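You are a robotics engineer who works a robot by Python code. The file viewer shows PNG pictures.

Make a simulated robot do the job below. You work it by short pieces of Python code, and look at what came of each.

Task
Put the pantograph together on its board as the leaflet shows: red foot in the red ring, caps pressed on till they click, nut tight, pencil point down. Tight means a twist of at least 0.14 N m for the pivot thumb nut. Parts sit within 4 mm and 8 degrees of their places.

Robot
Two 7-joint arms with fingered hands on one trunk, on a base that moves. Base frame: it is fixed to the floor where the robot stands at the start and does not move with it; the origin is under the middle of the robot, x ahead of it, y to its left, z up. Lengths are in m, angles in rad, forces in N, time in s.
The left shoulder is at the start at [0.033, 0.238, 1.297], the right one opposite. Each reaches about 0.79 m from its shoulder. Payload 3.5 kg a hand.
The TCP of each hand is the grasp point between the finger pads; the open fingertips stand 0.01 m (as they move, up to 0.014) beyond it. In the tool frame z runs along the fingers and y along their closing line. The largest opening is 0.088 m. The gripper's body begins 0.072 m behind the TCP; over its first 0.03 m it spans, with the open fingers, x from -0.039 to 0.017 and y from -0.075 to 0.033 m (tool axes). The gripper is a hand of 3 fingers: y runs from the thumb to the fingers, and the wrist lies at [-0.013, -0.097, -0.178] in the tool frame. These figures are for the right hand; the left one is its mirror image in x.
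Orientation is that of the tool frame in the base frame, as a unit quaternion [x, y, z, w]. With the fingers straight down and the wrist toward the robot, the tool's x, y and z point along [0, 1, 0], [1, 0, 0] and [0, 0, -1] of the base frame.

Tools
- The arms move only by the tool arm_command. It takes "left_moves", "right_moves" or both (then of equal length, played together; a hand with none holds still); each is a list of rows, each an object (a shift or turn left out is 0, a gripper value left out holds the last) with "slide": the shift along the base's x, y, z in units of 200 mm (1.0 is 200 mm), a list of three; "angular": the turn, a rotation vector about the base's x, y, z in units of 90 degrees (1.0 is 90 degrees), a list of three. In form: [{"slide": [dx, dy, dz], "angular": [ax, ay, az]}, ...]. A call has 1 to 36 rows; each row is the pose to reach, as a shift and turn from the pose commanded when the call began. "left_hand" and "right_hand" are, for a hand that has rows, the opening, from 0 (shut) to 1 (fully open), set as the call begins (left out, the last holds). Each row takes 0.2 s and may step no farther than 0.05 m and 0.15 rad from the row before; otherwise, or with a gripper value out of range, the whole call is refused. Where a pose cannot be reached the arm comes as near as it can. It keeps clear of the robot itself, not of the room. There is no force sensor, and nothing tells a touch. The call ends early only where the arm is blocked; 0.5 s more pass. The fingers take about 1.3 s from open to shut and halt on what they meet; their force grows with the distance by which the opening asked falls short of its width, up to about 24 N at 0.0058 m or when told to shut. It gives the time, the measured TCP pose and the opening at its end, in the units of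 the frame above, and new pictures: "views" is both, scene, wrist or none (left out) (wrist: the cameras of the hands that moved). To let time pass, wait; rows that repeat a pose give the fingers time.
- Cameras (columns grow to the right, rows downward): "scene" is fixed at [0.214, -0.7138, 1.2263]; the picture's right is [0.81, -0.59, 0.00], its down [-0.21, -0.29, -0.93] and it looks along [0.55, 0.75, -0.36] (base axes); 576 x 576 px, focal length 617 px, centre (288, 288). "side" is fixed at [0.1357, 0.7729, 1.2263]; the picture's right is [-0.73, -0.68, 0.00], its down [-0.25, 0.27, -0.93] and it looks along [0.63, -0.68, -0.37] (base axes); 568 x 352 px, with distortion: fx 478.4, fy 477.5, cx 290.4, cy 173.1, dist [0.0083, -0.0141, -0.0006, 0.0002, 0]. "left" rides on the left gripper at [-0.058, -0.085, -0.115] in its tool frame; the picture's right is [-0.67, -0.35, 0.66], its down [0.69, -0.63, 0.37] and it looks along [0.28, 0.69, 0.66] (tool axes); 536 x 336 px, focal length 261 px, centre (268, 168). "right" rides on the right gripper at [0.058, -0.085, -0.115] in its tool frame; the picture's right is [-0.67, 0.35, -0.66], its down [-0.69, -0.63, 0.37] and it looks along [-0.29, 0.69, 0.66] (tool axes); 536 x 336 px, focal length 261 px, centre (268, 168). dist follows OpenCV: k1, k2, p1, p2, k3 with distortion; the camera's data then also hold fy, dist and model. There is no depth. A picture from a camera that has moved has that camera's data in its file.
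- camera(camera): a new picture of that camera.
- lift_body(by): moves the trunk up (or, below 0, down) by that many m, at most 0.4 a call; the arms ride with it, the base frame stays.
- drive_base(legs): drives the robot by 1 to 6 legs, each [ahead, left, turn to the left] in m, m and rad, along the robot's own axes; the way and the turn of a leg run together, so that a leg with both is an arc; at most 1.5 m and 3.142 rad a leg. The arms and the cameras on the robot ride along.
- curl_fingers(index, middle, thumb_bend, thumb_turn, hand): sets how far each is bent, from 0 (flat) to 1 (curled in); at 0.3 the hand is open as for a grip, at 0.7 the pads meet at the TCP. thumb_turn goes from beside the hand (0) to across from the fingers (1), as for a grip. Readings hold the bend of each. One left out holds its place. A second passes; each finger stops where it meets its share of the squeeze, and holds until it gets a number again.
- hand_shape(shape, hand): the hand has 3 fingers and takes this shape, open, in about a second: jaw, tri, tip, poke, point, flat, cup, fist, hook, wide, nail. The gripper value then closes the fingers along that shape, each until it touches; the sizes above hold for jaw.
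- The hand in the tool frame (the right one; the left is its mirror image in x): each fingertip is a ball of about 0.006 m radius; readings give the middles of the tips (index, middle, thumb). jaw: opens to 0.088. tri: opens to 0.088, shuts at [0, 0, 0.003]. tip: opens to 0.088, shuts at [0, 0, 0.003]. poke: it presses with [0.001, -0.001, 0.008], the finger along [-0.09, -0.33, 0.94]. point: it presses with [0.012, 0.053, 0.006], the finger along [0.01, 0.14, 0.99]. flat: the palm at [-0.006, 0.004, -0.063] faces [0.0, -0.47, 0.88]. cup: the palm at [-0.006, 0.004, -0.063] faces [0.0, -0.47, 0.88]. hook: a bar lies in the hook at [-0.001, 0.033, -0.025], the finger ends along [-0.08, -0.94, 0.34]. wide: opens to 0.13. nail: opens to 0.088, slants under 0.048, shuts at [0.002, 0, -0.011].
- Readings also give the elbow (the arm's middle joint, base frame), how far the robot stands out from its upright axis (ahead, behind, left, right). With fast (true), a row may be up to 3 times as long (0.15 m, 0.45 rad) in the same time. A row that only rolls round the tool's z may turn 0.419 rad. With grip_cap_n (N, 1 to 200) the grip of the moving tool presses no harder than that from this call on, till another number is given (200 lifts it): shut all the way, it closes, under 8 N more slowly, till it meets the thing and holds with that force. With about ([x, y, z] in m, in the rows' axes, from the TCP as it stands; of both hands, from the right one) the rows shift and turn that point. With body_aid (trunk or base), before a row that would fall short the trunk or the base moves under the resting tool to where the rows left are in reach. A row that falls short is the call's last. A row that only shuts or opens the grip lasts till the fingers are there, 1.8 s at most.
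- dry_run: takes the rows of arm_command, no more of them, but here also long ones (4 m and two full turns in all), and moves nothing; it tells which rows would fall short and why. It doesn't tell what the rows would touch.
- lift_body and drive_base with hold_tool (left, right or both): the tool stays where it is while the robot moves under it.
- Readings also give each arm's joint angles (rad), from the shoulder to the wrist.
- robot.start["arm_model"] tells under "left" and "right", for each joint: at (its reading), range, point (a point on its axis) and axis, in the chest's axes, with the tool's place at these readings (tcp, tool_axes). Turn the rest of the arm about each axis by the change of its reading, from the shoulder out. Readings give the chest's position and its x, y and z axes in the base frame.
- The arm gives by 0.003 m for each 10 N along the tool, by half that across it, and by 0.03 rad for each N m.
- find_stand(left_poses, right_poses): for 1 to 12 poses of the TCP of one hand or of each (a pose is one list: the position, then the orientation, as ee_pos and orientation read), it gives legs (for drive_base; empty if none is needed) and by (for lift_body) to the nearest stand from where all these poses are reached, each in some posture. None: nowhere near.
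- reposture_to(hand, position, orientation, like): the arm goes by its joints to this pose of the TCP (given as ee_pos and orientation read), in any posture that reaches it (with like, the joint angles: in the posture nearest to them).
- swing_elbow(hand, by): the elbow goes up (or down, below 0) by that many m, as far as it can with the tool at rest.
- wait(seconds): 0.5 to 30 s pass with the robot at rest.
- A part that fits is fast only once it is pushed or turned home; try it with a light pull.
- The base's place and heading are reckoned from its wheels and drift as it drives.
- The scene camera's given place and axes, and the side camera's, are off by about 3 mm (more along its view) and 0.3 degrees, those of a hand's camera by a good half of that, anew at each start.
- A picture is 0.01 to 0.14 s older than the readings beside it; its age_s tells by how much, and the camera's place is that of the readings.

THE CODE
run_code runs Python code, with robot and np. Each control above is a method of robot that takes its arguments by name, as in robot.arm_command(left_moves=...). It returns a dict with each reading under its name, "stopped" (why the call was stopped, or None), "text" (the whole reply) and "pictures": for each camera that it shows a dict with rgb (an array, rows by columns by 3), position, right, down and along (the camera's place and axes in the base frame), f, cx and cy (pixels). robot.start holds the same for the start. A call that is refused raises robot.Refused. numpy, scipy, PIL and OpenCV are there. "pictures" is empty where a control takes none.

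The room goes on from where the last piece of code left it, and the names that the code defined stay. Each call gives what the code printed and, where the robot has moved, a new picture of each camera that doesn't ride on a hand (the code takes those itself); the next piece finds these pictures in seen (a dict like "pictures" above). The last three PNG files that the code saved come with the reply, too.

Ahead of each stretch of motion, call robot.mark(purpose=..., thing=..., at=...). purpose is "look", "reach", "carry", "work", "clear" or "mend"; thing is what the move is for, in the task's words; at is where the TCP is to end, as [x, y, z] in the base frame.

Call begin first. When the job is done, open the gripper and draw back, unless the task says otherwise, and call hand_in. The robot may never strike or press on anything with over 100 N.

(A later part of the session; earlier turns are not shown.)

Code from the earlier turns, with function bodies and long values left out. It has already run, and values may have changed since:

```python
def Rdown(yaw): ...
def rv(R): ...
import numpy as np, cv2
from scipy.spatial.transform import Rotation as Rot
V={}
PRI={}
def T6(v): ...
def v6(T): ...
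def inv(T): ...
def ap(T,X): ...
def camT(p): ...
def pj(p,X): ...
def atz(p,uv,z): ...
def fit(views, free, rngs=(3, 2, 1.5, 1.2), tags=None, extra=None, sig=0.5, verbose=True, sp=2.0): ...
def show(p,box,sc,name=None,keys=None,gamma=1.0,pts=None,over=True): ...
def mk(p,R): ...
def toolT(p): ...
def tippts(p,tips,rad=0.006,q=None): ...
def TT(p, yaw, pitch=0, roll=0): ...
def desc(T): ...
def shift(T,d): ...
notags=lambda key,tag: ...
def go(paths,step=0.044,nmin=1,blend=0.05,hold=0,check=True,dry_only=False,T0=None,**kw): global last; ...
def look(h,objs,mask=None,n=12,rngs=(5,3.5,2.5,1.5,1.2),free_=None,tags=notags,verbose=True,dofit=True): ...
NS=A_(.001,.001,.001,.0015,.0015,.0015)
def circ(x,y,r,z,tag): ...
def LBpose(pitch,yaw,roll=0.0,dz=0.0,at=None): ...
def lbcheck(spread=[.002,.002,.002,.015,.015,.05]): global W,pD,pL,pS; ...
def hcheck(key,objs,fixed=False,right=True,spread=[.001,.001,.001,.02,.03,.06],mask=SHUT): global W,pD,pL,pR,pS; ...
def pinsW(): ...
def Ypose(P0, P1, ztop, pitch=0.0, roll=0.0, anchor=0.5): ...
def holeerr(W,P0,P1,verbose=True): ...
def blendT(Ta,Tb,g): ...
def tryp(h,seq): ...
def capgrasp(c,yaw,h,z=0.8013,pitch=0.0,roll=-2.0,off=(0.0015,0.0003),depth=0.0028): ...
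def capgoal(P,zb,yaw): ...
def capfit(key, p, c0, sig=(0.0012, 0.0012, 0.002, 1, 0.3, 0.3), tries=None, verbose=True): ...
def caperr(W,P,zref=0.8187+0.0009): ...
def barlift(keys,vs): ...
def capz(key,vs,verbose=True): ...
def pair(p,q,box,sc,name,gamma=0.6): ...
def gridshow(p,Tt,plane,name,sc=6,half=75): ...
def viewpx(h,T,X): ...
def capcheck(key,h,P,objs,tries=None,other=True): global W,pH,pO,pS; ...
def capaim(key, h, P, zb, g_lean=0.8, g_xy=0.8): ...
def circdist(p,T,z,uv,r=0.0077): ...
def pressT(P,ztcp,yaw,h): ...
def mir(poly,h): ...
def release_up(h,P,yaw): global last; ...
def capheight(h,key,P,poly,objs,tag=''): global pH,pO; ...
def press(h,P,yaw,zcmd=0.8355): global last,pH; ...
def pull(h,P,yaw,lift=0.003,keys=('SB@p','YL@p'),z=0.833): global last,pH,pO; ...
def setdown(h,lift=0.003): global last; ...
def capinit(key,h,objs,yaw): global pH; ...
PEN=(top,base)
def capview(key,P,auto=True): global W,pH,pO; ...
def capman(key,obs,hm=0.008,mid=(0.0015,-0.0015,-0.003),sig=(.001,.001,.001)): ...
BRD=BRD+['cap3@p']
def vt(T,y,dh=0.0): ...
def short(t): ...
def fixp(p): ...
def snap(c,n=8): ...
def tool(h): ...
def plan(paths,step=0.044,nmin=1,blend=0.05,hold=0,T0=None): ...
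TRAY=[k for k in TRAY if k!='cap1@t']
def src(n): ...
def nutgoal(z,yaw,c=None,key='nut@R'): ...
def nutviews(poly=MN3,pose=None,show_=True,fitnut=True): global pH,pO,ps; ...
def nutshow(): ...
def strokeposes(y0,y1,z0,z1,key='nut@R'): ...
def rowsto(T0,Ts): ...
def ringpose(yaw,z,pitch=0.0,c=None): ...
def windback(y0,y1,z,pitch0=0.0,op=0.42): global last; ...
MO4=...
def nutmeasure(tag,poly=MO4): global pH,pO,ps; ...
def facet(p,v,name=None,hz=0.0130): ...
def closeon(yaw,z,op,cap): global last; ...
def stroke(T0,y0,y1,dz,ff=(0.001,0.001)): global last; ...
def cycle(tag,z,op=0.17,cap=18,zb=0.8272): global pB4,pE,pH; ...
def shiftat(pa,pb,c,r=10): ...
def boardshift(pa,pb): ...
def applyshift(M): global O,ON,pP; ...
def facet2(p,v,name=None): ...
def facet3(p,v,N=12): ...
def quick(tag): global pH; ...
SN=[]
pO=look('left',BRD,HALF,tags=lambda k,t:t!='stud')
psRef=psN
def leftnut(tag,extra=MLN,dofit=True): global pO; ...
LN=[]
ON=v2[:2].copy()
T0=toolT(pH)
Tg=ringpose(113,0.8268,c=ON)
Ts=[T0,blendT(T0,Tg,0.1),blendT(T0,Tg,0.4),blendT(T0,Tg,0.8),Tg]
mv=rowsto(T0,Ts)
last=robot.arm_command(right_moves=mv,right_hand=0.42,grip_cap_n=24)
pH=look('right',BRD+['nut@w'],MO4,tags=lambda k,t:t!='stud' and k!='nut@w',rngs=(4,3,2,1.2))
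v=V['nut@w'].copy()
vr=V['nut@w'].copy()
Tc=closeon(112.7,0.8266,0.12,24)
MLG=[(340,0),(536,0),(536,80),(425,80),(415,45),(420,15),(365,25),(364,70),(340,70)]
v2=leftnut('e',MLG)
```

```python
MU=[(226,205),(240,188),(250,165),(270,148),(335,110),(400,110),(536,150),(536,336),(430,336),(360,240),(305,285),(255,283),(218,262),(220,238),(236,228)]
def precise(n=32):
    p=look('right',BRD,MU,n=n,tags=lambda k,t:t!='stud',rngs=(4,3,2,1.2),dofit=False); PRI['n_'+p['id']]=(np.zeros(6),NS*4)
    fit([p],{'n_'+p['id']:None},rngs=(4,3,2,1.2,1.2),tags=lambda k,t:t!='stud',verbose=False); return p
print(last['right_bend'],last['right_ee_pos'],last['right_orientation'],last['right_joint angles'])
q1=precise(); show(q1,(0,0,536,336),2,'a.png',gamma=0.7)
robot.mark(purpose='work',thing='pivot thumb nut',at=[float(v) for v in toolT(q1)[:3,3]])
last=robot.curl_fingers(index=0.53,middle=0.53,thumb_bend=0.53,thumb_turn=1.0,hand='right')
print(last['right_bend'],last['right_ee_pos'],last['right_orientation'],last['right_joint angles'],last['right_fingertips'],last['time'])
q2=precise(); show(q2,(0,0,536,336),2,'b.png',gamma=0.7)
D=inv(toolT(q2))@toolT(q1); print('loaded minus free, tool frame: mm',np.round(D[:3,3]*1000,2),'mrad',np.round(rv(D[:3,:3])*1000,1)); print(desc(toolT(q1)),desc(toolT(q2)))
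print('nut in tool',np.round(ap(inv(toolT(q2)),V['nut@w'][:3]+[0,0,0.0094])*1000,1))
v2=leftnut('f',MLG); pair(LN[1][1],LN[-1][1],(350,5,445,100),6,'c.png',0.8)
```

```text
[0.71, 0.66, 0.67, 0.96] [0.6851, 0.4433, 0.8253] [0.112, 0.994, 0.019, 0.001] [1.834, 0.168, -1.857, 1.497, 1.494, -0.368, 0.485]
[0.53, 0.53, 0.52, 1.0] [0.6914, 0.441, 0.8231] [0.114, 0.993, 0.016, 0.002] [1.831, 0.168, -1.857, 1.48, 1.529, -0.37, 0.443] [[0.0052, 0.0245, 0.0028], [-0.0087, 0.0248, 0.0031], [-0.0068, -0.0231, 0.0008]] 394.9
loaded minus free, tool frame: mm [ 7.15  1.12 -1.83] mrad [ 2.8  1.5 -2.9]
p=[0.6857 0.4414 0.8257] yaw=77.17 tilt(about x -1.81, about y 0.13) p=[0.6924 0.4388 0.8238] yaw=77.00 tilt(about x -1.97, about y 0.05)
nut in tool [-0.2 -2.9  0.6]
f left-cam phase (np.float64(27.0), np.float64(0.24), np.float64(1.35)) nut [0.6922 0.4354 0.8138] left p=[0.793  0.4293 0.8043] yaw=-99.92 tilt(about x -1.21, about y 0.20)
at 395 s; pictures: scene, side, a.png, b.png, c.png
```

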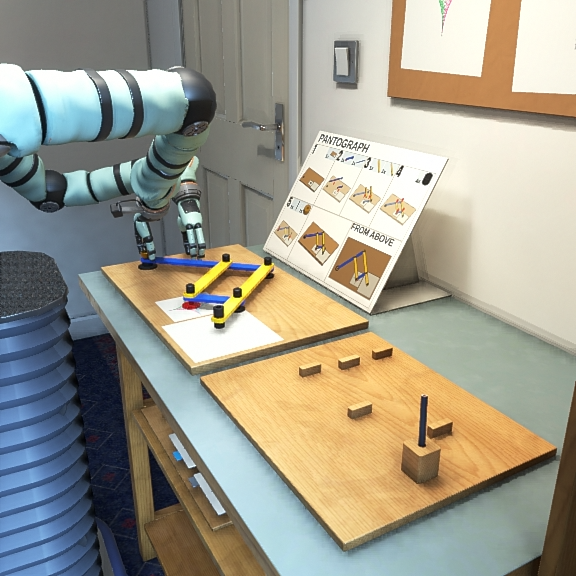

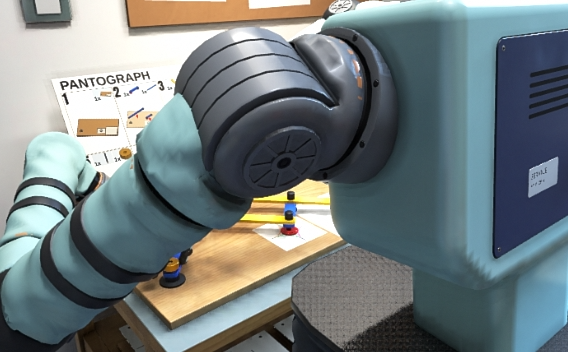

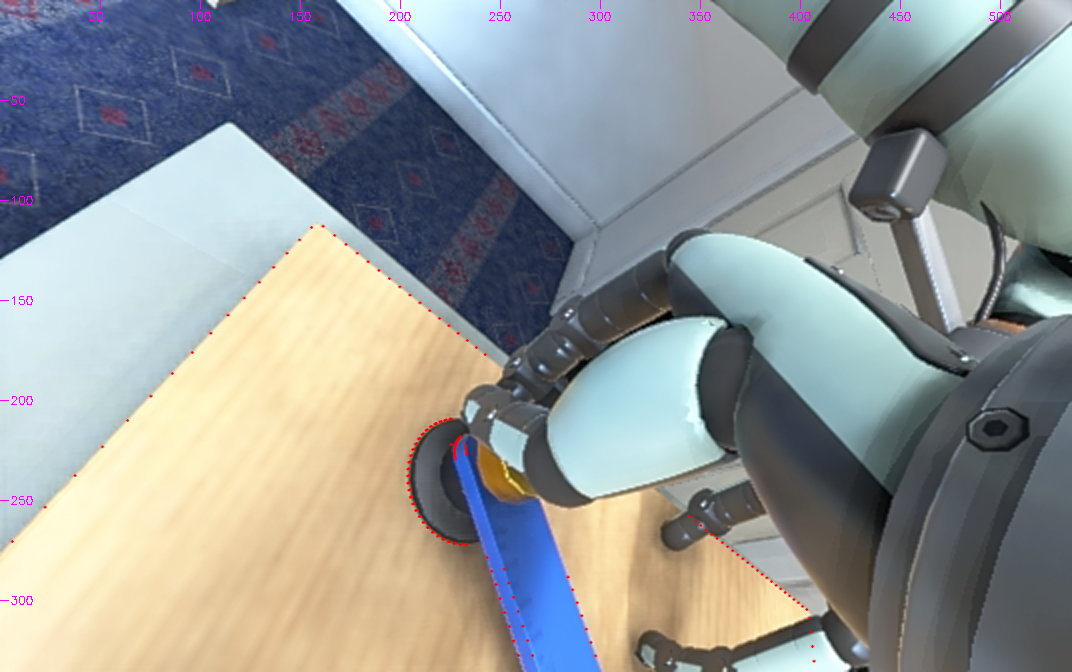

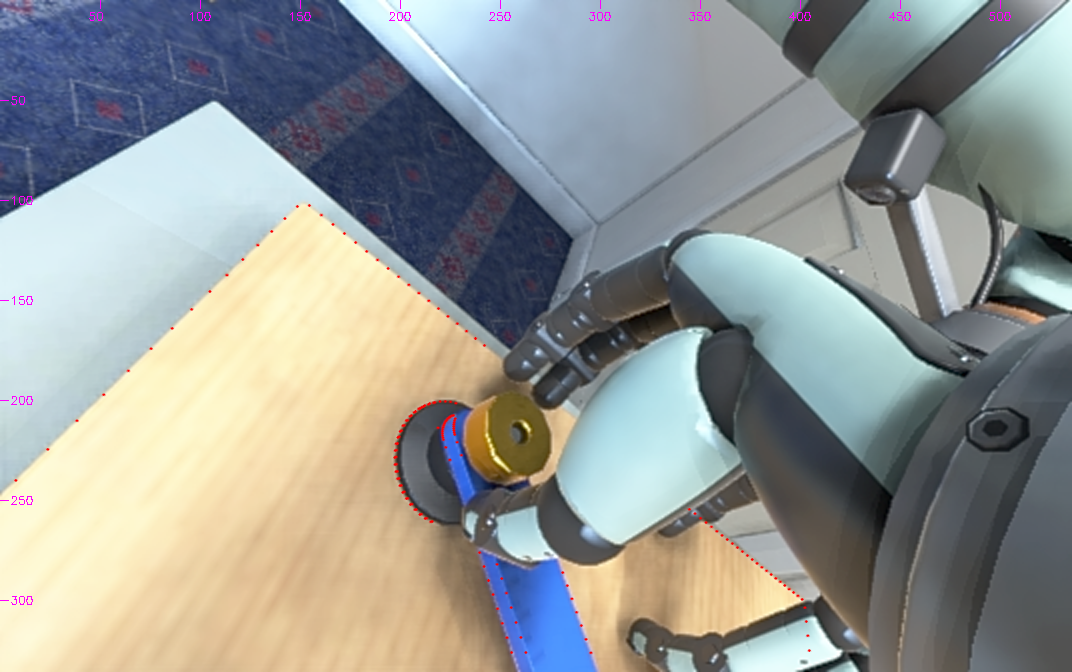

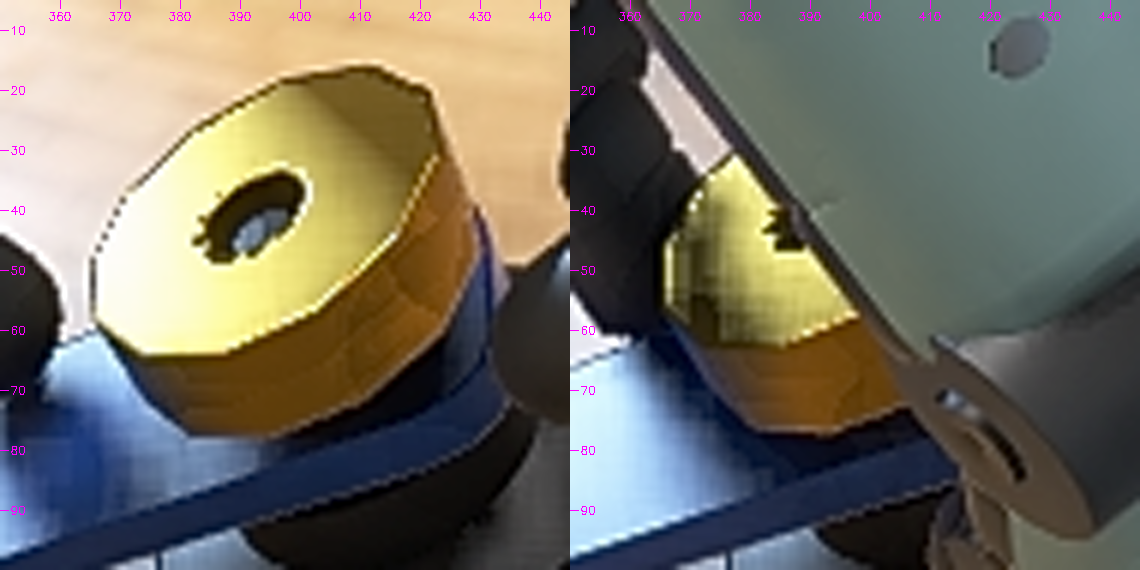

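```python
pH=q2; T0=toolT(pH); Tg=ringpose(112,0.8276,c=ON)
robot.mark(purpose='work',thing='pivot thumb nut',at=[float(v) for v in Tg[:3,3]])
Ts=[ringpose(y,z,c=ON) for y,z in ((80,0.8268),(88,0.8276),(96,0.8276),(104,0.8276),(112,0.8276))]
mv=rowsto(T0,Ts); print(robot.dry_run(right_moves=mv)['text'][:60])
last=robot.arm_command(right_moves=mv,right_hand=0.42,grip_cap_n=24); print(last['stopped'],last['right_shape'],last['right_grip_width'],last['right_fingertips'],last['right_joint angles'],last['time'])
pH=look('right',BRD+['nut@w'],MO4,tags=lambda k,t:t!='stud' and k!='nut@w',rngs=(4,3,2,1.2))
v=V['nut@w'].copy(); fit([pH],{'nut@w':[0,1]},rngs=(2,1.5,1.2),tags=lambda k,t:k=='nut@w',verbose=False); vr=V['nut@w'].copy(); V['nut@w']=v
print('nut in tool',np.round(ap(inv(toolT(pH)),vr[:3]+[0,0,0.0094])*1000,1),facet3(pH,vr)[:3]); show(pH,(195,170,305,280),8,'b.png',gamma=0.7)
v2=leftnut('g',[(340,0),(536,0),(536,60),(440,70),(428,45),(422,15),(350,10)]); show(pO,(350,0,470,125),8,'a.png',gamma=0.7)
```

```text
every row is in reach
right fingertips at the last pose, as 
None jaw 0.0369 [[0.0052, 0.0245, 0.0028], [-0.0087, 0.0248, 0.0031], [0.0005, -0.0257, 0.0026]] [1.541, 0.112, -1.468, 1.173, 2.258, -1.026, -0.721] 396.5
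  right237 board@:96/0.20 LB@p:51/0.33
right237 n [-0.0011  0.     -0.0006 -0.0018 -0.0016  0.0006] sd [0.0002 0.0002 0.0002 0.0008 0.0011 0.0013] p=[0.6892 0.4347 0.8282] yaw=111.91 tilt(about x -1.83, about y -0.12)
nut in tool [-2.5 -0.5  5. ] (np.float64(26.5), np.float64(1.01), np.float64(1.67))
g left-cam phase (np.float64(27.5), np.float64(0.68), np.float64(1.42)) nut [0.692  0.4354 0.8138] left p=[0.7926 0.4293 0.8045] yaw=-99.86 tilt(about x -1.19, about y 0.20)
at 397 s; pictures: scene, side, b.png, a.png
```

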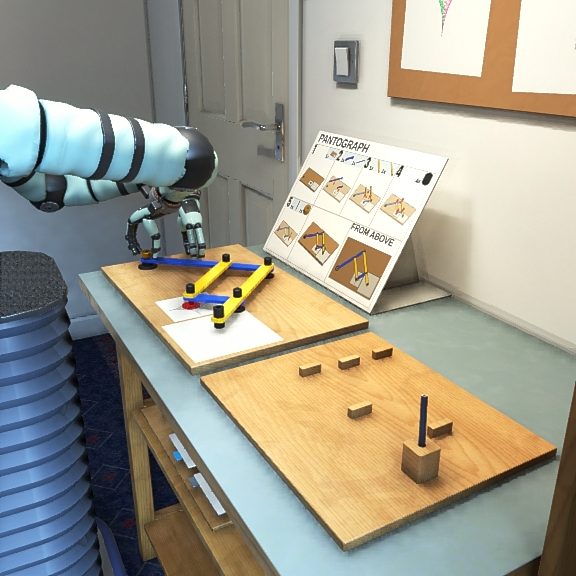

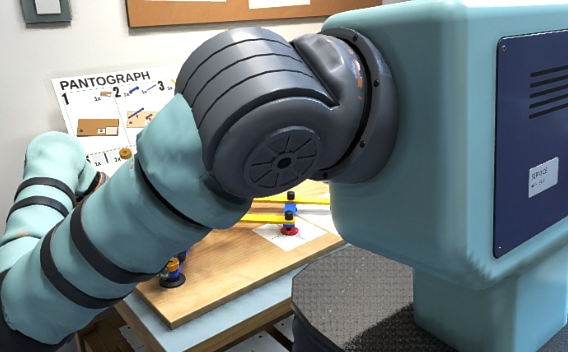

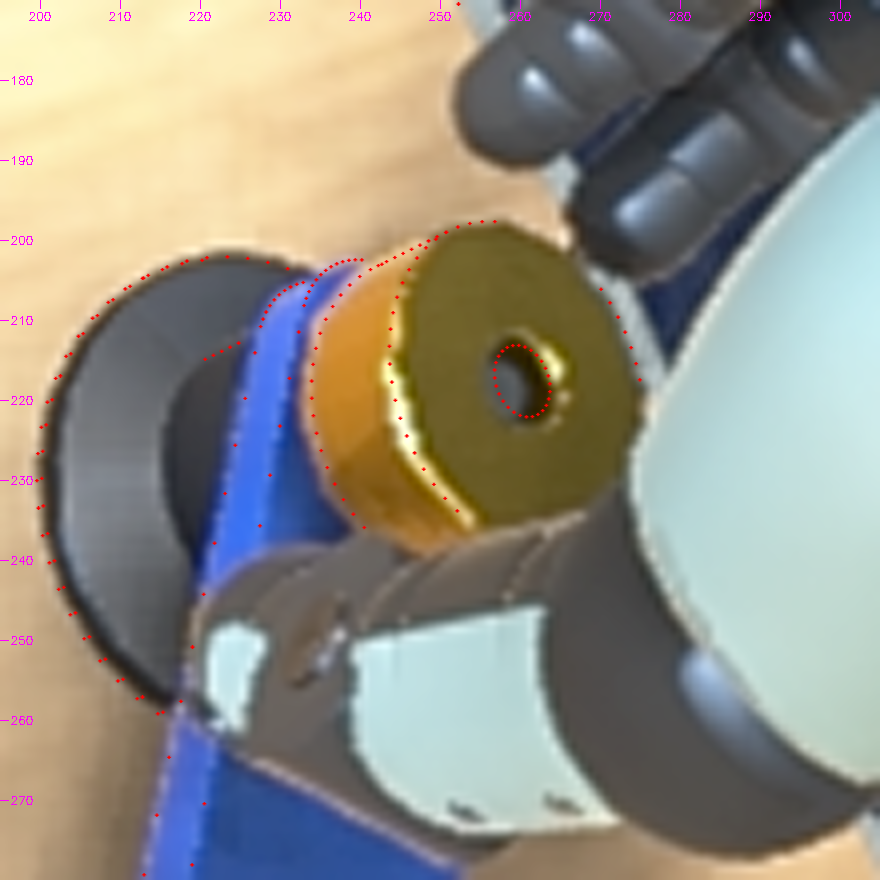

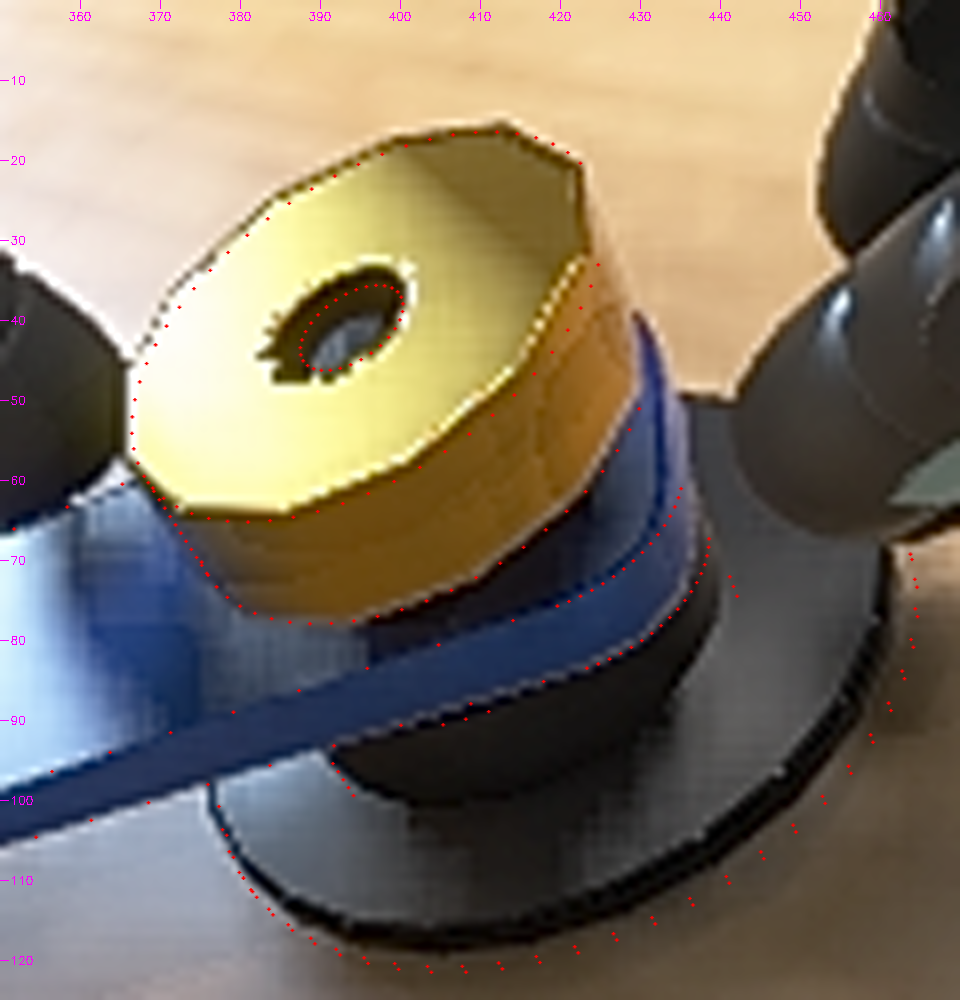

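```python
T0=toolT(pH); d=T0[:3,:3]@np.array([-0.0017,-0.0007,0.0013])
last=robot.arm_command(right_moves=[{'slide':[float(x)/0.2 for x in d]}]*3,right_hand=0.12,grip_cap_n=24); print('closed',last['right_grip_width'],last['right_fingertips'],last['time'])
q0=precise(); print('nut in tool',np.round(ap(inv(toolT(q0)),V['nut@w'][:3]+[0,0,0.0094])*1000,1),desc(toolT(q0)))
ON=V['nut@w'][:2].copy()
stroke(toolT(q0),112,92,0.0,ff=(0,0)); r1=dict(last)
q1=precise(); print('nut in tool',np.round(ap(inv(toolT(q1)),V['nut@w'][:3]+[0,0,0.0094])*1000,1),desc(toolT(q1)))
v2=leftnut('h',MLG); show(q1,(195,170,305,280),8,'b.png',gamma=0.7,keys=[]); pair(LN[-2][1],LN[-1][1],(350,5,445,100),6,'a.png',0.8)
print(last['right_bend'],last['right_ee_pos'],last['right_orientation'],last['right_joint angles'])
```

```text
closed 0.0183 [[0.005, 0.0141, 0.0025], [-0.0097, 0.0151, 0.0024], [-0.0002, -0.0138, 0.002]] 397.6
nut in tool [-1.9  1.9  3.2] p=[0.691  0.4333 0.8263] yaw=112.14 tilt(about x -1.77, about y -0.01)
3 every row is in reach right fingertips at the last pose, as 
None 0.0173 [[0.005, 0.0141, 0.0025], [-0.0097, 0.0145, 0.002], [-0.0041, -0.0146, 0.0018]] 398.6
nut in tool [-2.1  1.7  3. ] p=[0.6899 0.434  0.8261] yaw=92.59 tilt(about x -1.87, about y -0.23)
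h left-cam phase (np.float64(24.0), np.float64(1.1), np.float64(1.7)) nut [0.6921 0.4355 0.8138] left p=[0.7923 0.4299 0.8048] yaw=-99.88 tilt(about x -1.16, about y 0.21)
[0.64, 0.63, 0.61, 1.0] [0.6885, 0.4352, 0.8265] [-0.023, 1.0, 0.016, 0.0] [1.669, 0.194, -1.665, 1.384, 1.991, -0.614, -0.278]
at 399 s; pictures: scene, side, b.png, a.png
```

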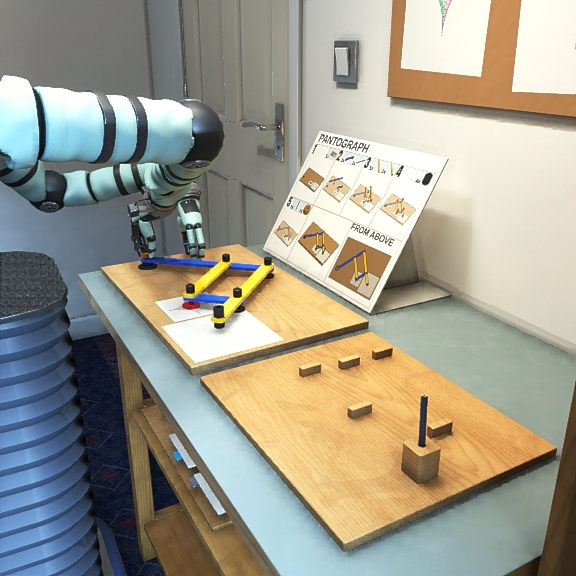

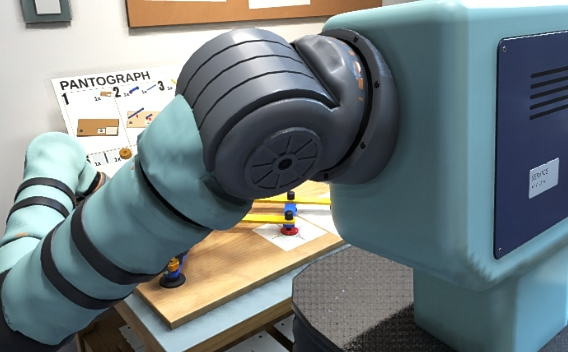

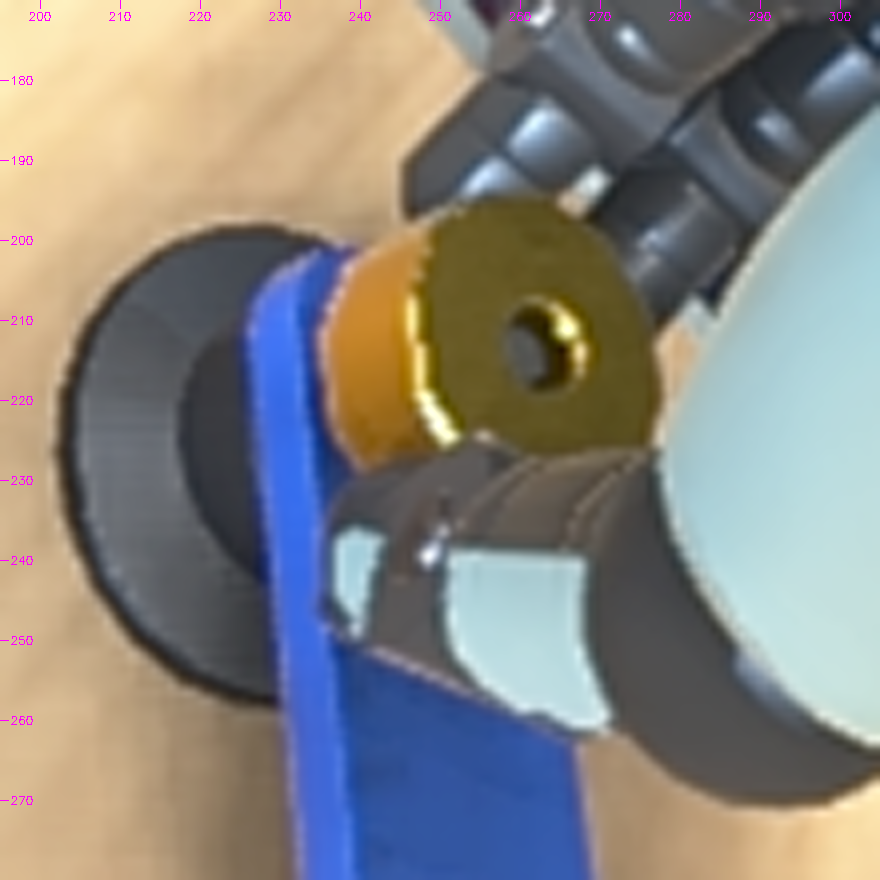

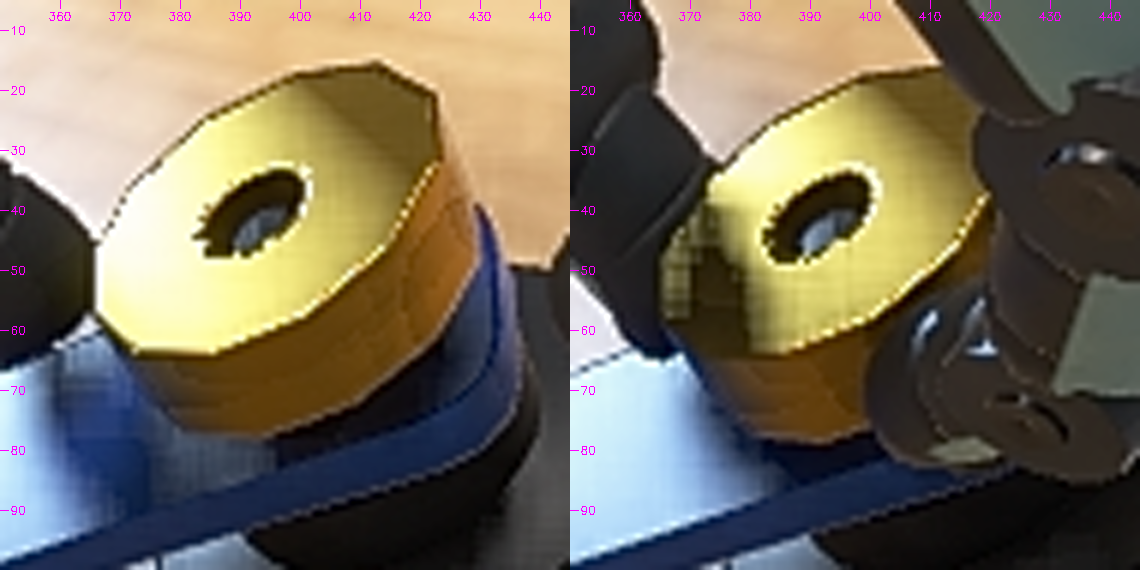

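```python
last=robot.curl_fingers(index=0.53,middle=0.53,thumb_bend=0.53,thumb_turn=0.97,hand='right')
print(last['right_bend'],last['right_ee_pos'],last['right_orientation'],last['right_joint angles'],last['right_fingertips'],last['time'])
q2=precise()
D=inv(toolT(q2))@toolT(q1); print('loaded minus free, tool frame: mm',np.round(D[:3,3]*1000,2),'mrad',np.round(rv(D[:3,:3])*1000,1)); print(desc(toolT(q1)),desc(toolT(q2)))
print('torque about tool z, Nm',-rv(D[:3,:3])[2]/0.03)
print('nut in tool',np.round(ap(inv(toolT(q2)),V['nut@w'][:3]+[0,0,0.0094])*1000,1))
v2=leftnut('i',MLG); pair(LN[-3][1],LN[-1][1],(350,5,445,100),6,'c.png',0.8); boardshift(psRef,snap('scene',16))
```

```text
[0.53, 0.53, 0.52, 0.98] [0.6907, 0.4382, 0.825] [-0.018, 1.0, 0.016, 0.001] [1.674, 0.192, -1.669, 1.384, 1.984, -0.607, -0.262] [[0.005, 0.0253, 0.0022], [-0.0095, 0.0244, 0.0025], [0.0039, -0.0255, 0.003]] 399.8
loaded minus free, tool frame: mm [ 1.01 -1.32  0.01] mrad [-0.3  0.3 -9. ]
p=[0.6899 0.434  0.8261] yaw=92.59 tilt(about x -1.87, about y -0.23) p=[0.6909 0.4353 0.8262] yaw=92.07 tilt(about x -1.85, about y -0.23)
torque about tool z, Nm 0.30005756073459516
nut in tool [-1.1  0.4  3.1]
i left-cam phase (np.float64(27.0), np.float64(0.5), np.float64(1.39)) nut [0.6924 0.4353 0.8138] left p=[0.7926 0.4296 0.805 ] yaw=-99.88 tilt(about x -1.15, about y 0.21)
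n 14 shift mm [ 0.05 -0.06] deg -0.005 rms px 0.084 O moves [ 0.06 -0.06  0.  ]
at 400 s; pictures: scene, side, c.png
```

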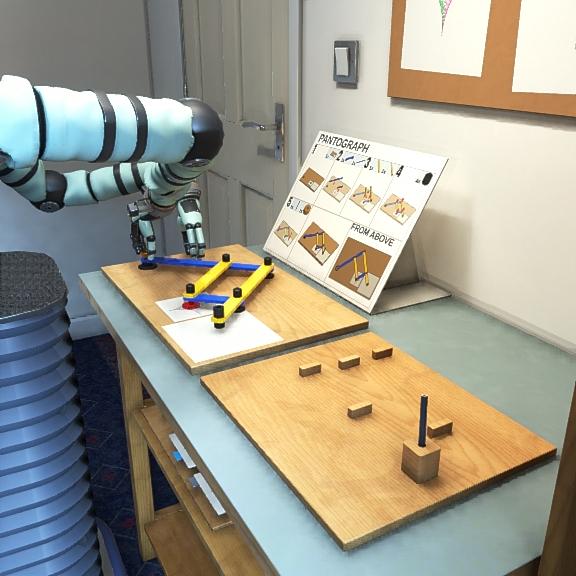

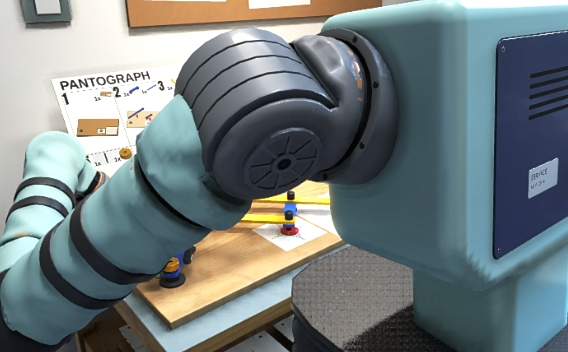

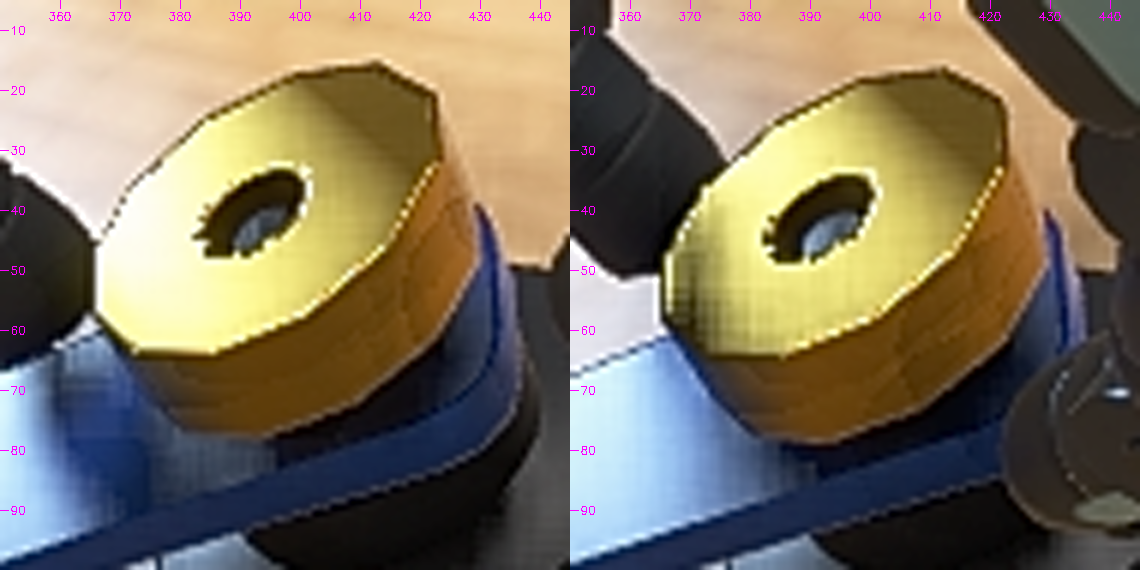

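```python
pH=q2
def axT(c,up,yaw,off=(-0.0017,0.0005,0.003),roll=0.0):
    # tool pose whose point `off` is at c and whose z is -up
    up=np.array(up,float); up/=np.linalg.norm(up); R0=Rdown(yaw)@Rot.from_euler('x',roll,degrees=True).as_matrix()
    ax=np.cross([0,0,1.],up); s=np.linalg.norm(ax); R=(Rot.from_rotvec(ax/s*np.arcsin(s)).as_matrix() if s>1e-9 else np.eye(3))@R0
    return mk(np.array(c)-R@np.array(off),R)
up=(PEN[0]-PEN[1]); up/=np.linalg.norm(up)
PY=-12
Tpre=axT(PEN[0]+up*0.024,up,PY,roll=-2); Tg=axT(PEN[0]-up*0.014,up,PY,roll=-2); print(desc(Tpre))
T0=toolT(pH)
pathR=[shift(T0,[0,0,0.05]),TT([0.70,0.17,0.93],50,0,-2),shift(Tpre,[0.012,0.05,0.04]),Tpre]
T0l=tool('left')
pathL=[shift(T0l,[0,0.005,0.05]),TT([0.78,0.56,0.92],-88),TT([0.77,0.68,0.96],-75)]
go({'right':pathR,'left':pathL},T0={'right':T0},blend=0.03,dry_only=True)
pP=ap(T6(V['YL@p']),[0.2592,0,0]); print(pP)
for ya in (-12,0,15,30,45):
    print(ya,tryp('right',pathR[1:]+[Tg,axT(PEN[0]+up*0.04,up,PY),TT([0.67,-0.15,0.94],(ya+PY)/2),TT([pP[0],pP[1],0.93],ya),TT([pP[0],pP[1],0.86],ya)])[:150])
```

```text
p=[ 0.6666 -0.3397  0.9065] yaw=-12.23 tilt(about x 4.48, about y -10.68)
22 every row is in reach
[0.6563 0.0787 0.8187]
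-12 every row is in reach
0 every row is in reach
15 every row is in reach
30 every row is in reach
45 every row is in reach
at 400 s; pictures: scene, side
```

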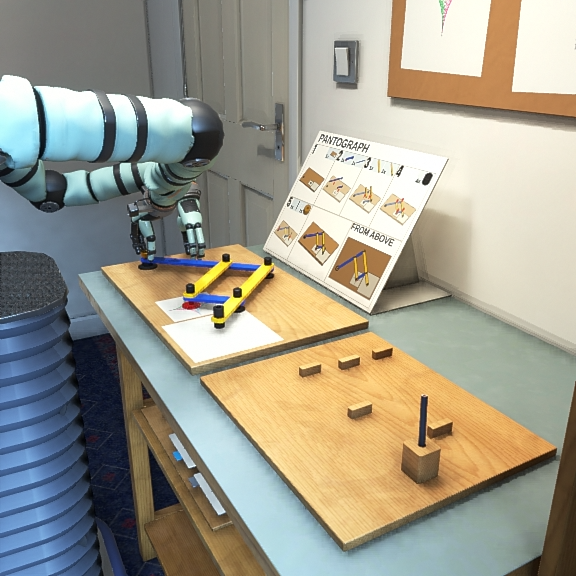

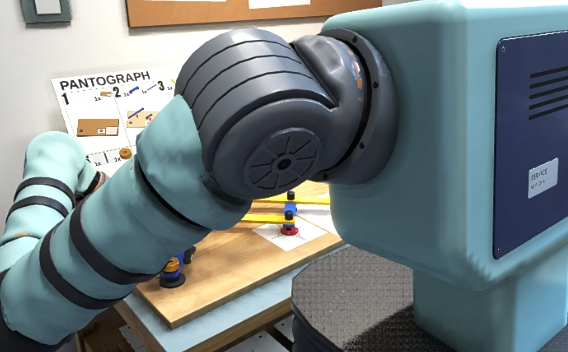

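```python
robot.mark(purpose='reach',thing='pencil',at=[float(v) for v in Tg[:3,3]])
go({'right':pathR,'left':pathL},T0={'right':T0},blend=0.025,right_hand=0.37)
print([l for l in last['text'].split('\n') if 'reach' in l or 'block' in l or 'short' in l])
M37=[(223,244),(236,234),(268,233),(274,222),(277,208),(266,204),(252,194),(250,180),(270,150),(335,110),(400,110),(536,150),(536,336),(430,336),(360,240),(305,285),(255,283),(220,262)]
pH=look('right',TRAY[:2],M37,dofit=False)
show(pH,(0,0,536,336),2,'a.png',gamma=0.7,pts=[pj(pH,PEN[0]),pj(pH,PEN[1])])
ps=snap('scene',16); ps['cam']='scene'; ps['objs']=[]; show(ps,(385,340,475,490),6,'b.png',keys=[],pts=[pj(ps,PEN[0]),pj(ps,PEN[1])]+tippts(ps,last['right_fingertips'],q=pH))
```

```text
right p=[ 0.6677 -0.339   0.9065] yaw=-12.35 tilt(about x 4.19, about y -10.70) | err mm [1.15 0.64 0.04] mrad [-1.4 -4.9 -1.9] | ee-cam [ 4.6 -0.4 -0.3] w 0.033 elbow [0.3457, -0.231, 1.226] tips [[0.0052, 0.0218, 0.0029], [-0.009, 0.0219, 0.003], [-0.0003, -0.0225, 0.002]]
left p=[0.7719 0.6788 0.9514] yaw=-75.02 tilt(about x -1.14, about y -0.15) | err mm [ 1.85 -1.21 -8.64] mrad [-19.9  -2.6  -0.4] | ee-cam [-3.4  0.7 -1.3] w 0.0355 elbow [0.477, 0.8065, 1.0397] tips [[-0.0046, 0.0232, 0.0037], [0.0094, 0.023, 0.0027], [0.001, -0.0234, 0.002]]
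t 405.4 chest [0.3056, 0.3005, 1.1363] base [0.2877, 0.3042, -0.154]
[]
at 405 s; pictures: scene, side, a.png, b.png
```

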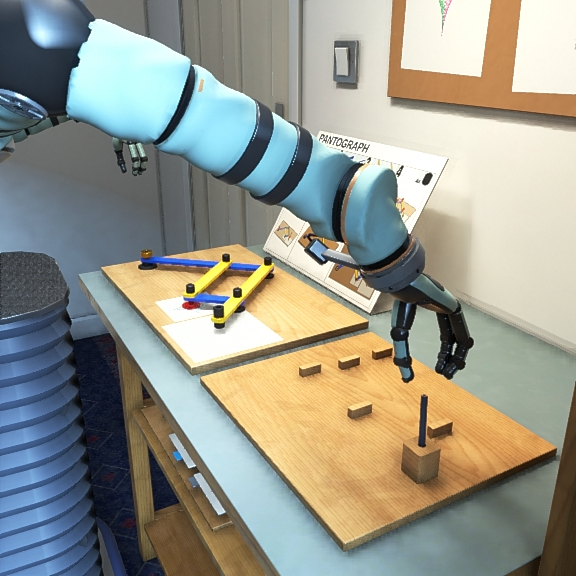

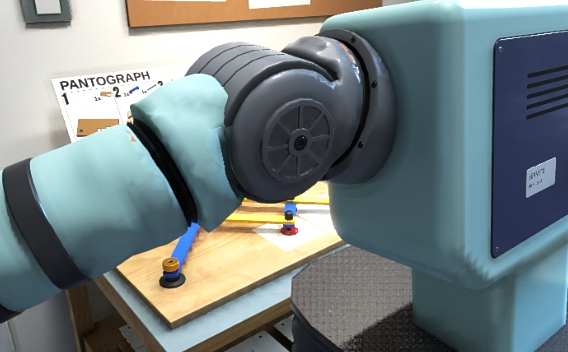

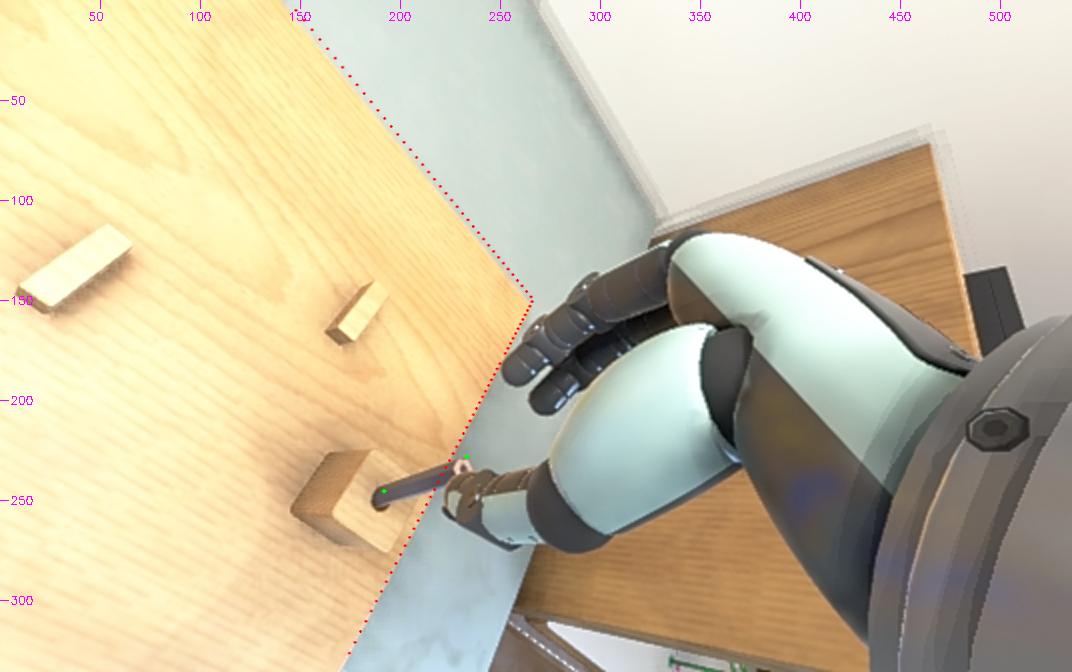

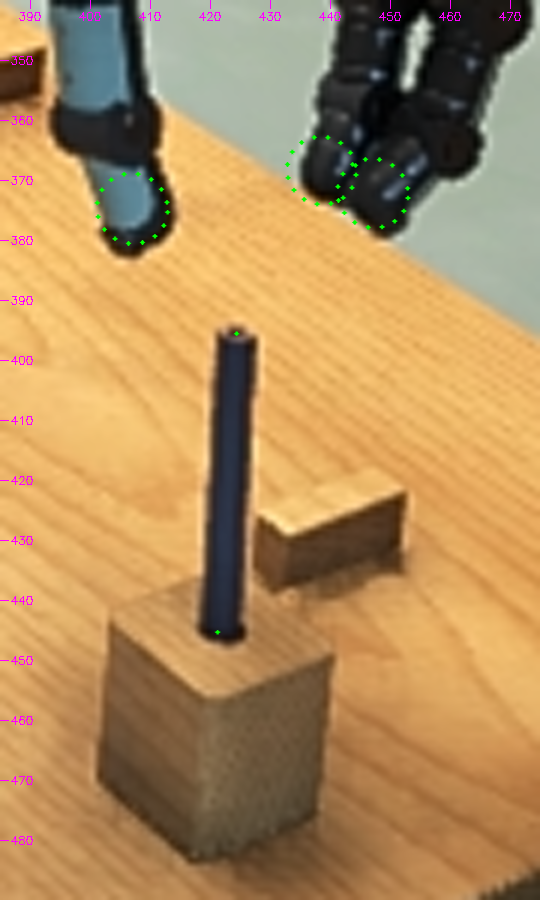

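```python
k='n_'+pH['id']; PRI[k]=(np.zeros(6),np.array([.003,.003,.002,.002,.002,.002]))
G,SD=fit([pH],{k:None},rngs=(6,4,2.5,1.5,1.2),tags=notags); print(V[k],SD[k],desc(toolT(pH)))
bc=np.array([0.6556,-0.3544,0.8263])
show(pH,(140,210,250,285),10,'a.png',gamma=0.9,pts=[pj(pH,PEN[0]),pj(pH,PEN[1]),pj(pH,bc)])
show(ps,(405,388,445,455),15,'b.png',keys=[],pts=[pj(ps,PEN[0]),pj(ps,PEN[1]),pj(ps,bc)])
```

```text
right244 tray@:70/0.06
[ 0.0009 -0.0033 -0.0001 -0.0017  0.0003  0.0011] [0.0004 0.0007 0.002  0.0012 0.0015 0.0019] p=[ 0.6707 -0.3376  0.9079] yaw=-12.24 tilt(about x 4.18, about y -10.75)
at 405 s; pictures: a.png, b.png
```

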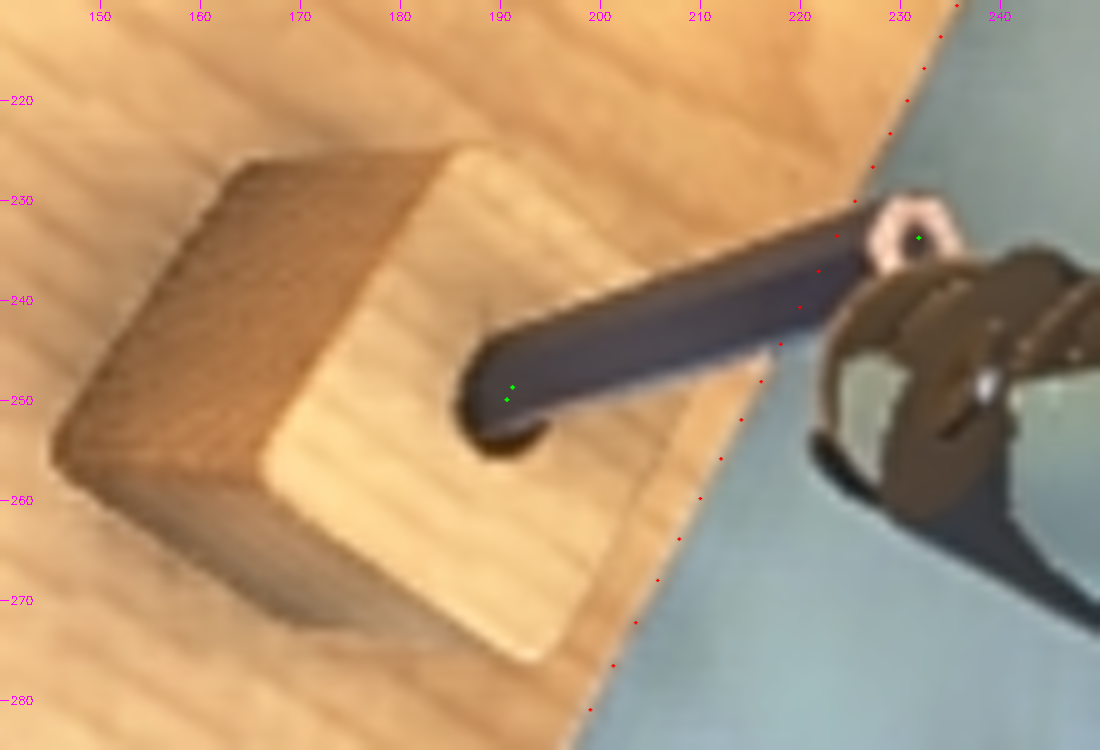

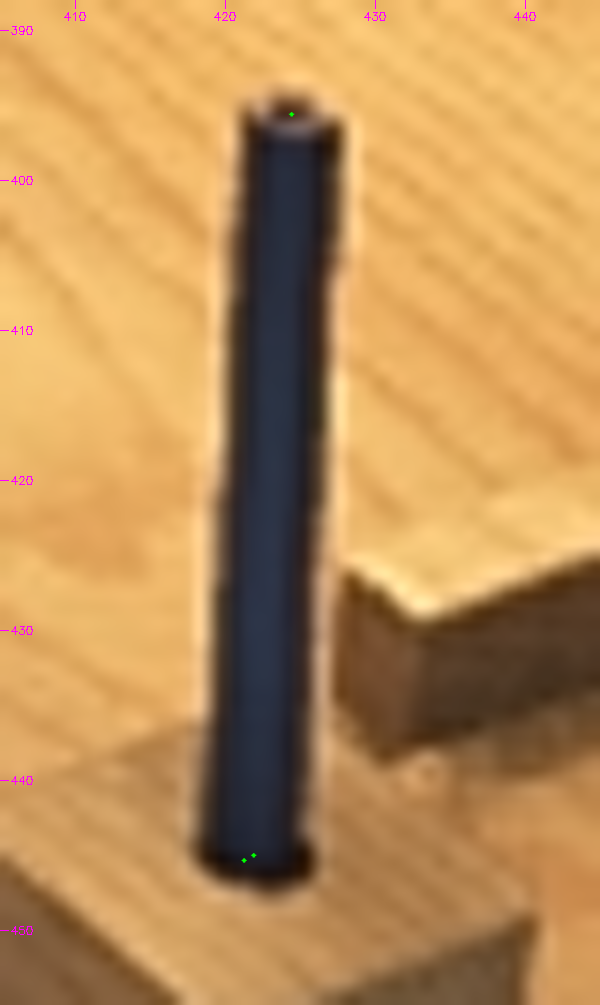

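```python
def rayof(p,uv):
    c=camT(p)[:3,3]; z=c[2]-0.3; X=np.array(atz(p,uv,z)); d=X-c; return c,d/np.linalg.norm(d)
def planeof(p,a,b):
    c,d1=rayof(p,a); _,d2=rayof(p,b); n=np.cross(d1,d2); return c,n/np.linalg.norm(n)
def axis2(l1,l2,z):
    c1,n1=planeof(*l1); c2,n2=planeof(*l2); d=np.cross(n1,n2); d/=np.linalg.norm(d); d*=np.sign(d[2])
    X=np.linalg.solve(np.array([n1,n2,[0,0,1.]]),[n1@c1,n2@c2,z]); return X,d
X,up=axis2((pH,(231.8,233.8),(200,245.0)),(ps,(424.5,395.6),(421.8,440)),0.8804)
print(X,up,np.degrees(np.arccos(up[2])),X-up*(0.8804-0.8263)/up[2])
PT=X.copy()
Tg=axT(PT-up*0.014,up,PY,roll=-2); print(desc(Tg))
T0=toolT(pH); nprev=V['n_'+pH['id']].copy()
go({'right':[axT(PT+up*0.008,up,PY,roll=-2),Tg]},T0={'right':T0},blend=0.008,nmin=4,right_hand=0.24,grip_cap_n=24)
M24=[(226,238),(236,226),(256,225),(273,224),(278,213),(268,206),(250,198),(245,188),(258,165),(335,110),(400,110),(536,150),(536,336),(430,336),(360,240),(305,285),(255,275),(222,255)]
def traylook(poly):
    global pH,nprev
    pH=look('right',TRAY[:2],poly,dofit=False); k='n_'+pH['id']; V[k]=nprev.copy(); PRI[k]=(nprev.copy(),np.array([.0015,.0015,.001,.002,.002,.002]))
    fit([pH],{k:None},rngs=(4,2.5,1.5,1.2),tags=notags,verbose=False); print(V[k],desc(toolT(pH)))
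traylook(M24)
print('pencil axis in tool',np.round(ap(inv(toolT(pH)),PT-up*0.014)*1000,1))
show(pH,(180,170,300,280),9,'a.png',gamma=0.7,pts=[pj(pH,PT-up*s) for s in np.arange(0,0.056,0.005)])
ps=snap('scene',16); ps['cam']='scene'; ps['objs']=[]; show(ps,(395,370,455,455),11,'b.png',keys=[],gamma=0.6,pts=tippts(ps,last['right_fingertips'],q=pH))
```

```text
[ 0.6629 -0.3457  0.8804] [0.1302 0.1456 0.9807] 11.260981742594131 [ 0.6557 -0.3538  0.8263]
p=[ 0.6612 -0.3456  0.8694] yaw=-12.14 tilt(about x 3.60, about y -9.78)
right p=[ 0.6575 -0.3472  0.8673] yaw=-12.22 tilt(about x 3.91, about y -9.78) | err mm [-3.65 -1.67 -2.09] mrad [ 1.   5.4 -1.5] | ee-cam [ 5.1  1.1 -1.2] w 0.021 elbow [0.3557, -0.2308, 1.2177] tips [[0.005, 0.0167, 0.0029], [-0.0084, 0.0161, 0.0028], [-0.0004, -0.015, 0.0017]]
t 406.6 chest [0.3057, 0.3004, 1.1363] base [0.2877, 0.3042, -0.154]
[ 0.0002 -0.0037 -0.0001 -0.0021 -0.      0.0014] p=[ 0.6606 -0.3451  0.8682] yaw=-12.09 tilt(about x 3.91, about y -9.83)
pencil axis in tool [-2.2  1.1  1.9]
at 407 s; pictures: scene, side, a.png, b.png
```

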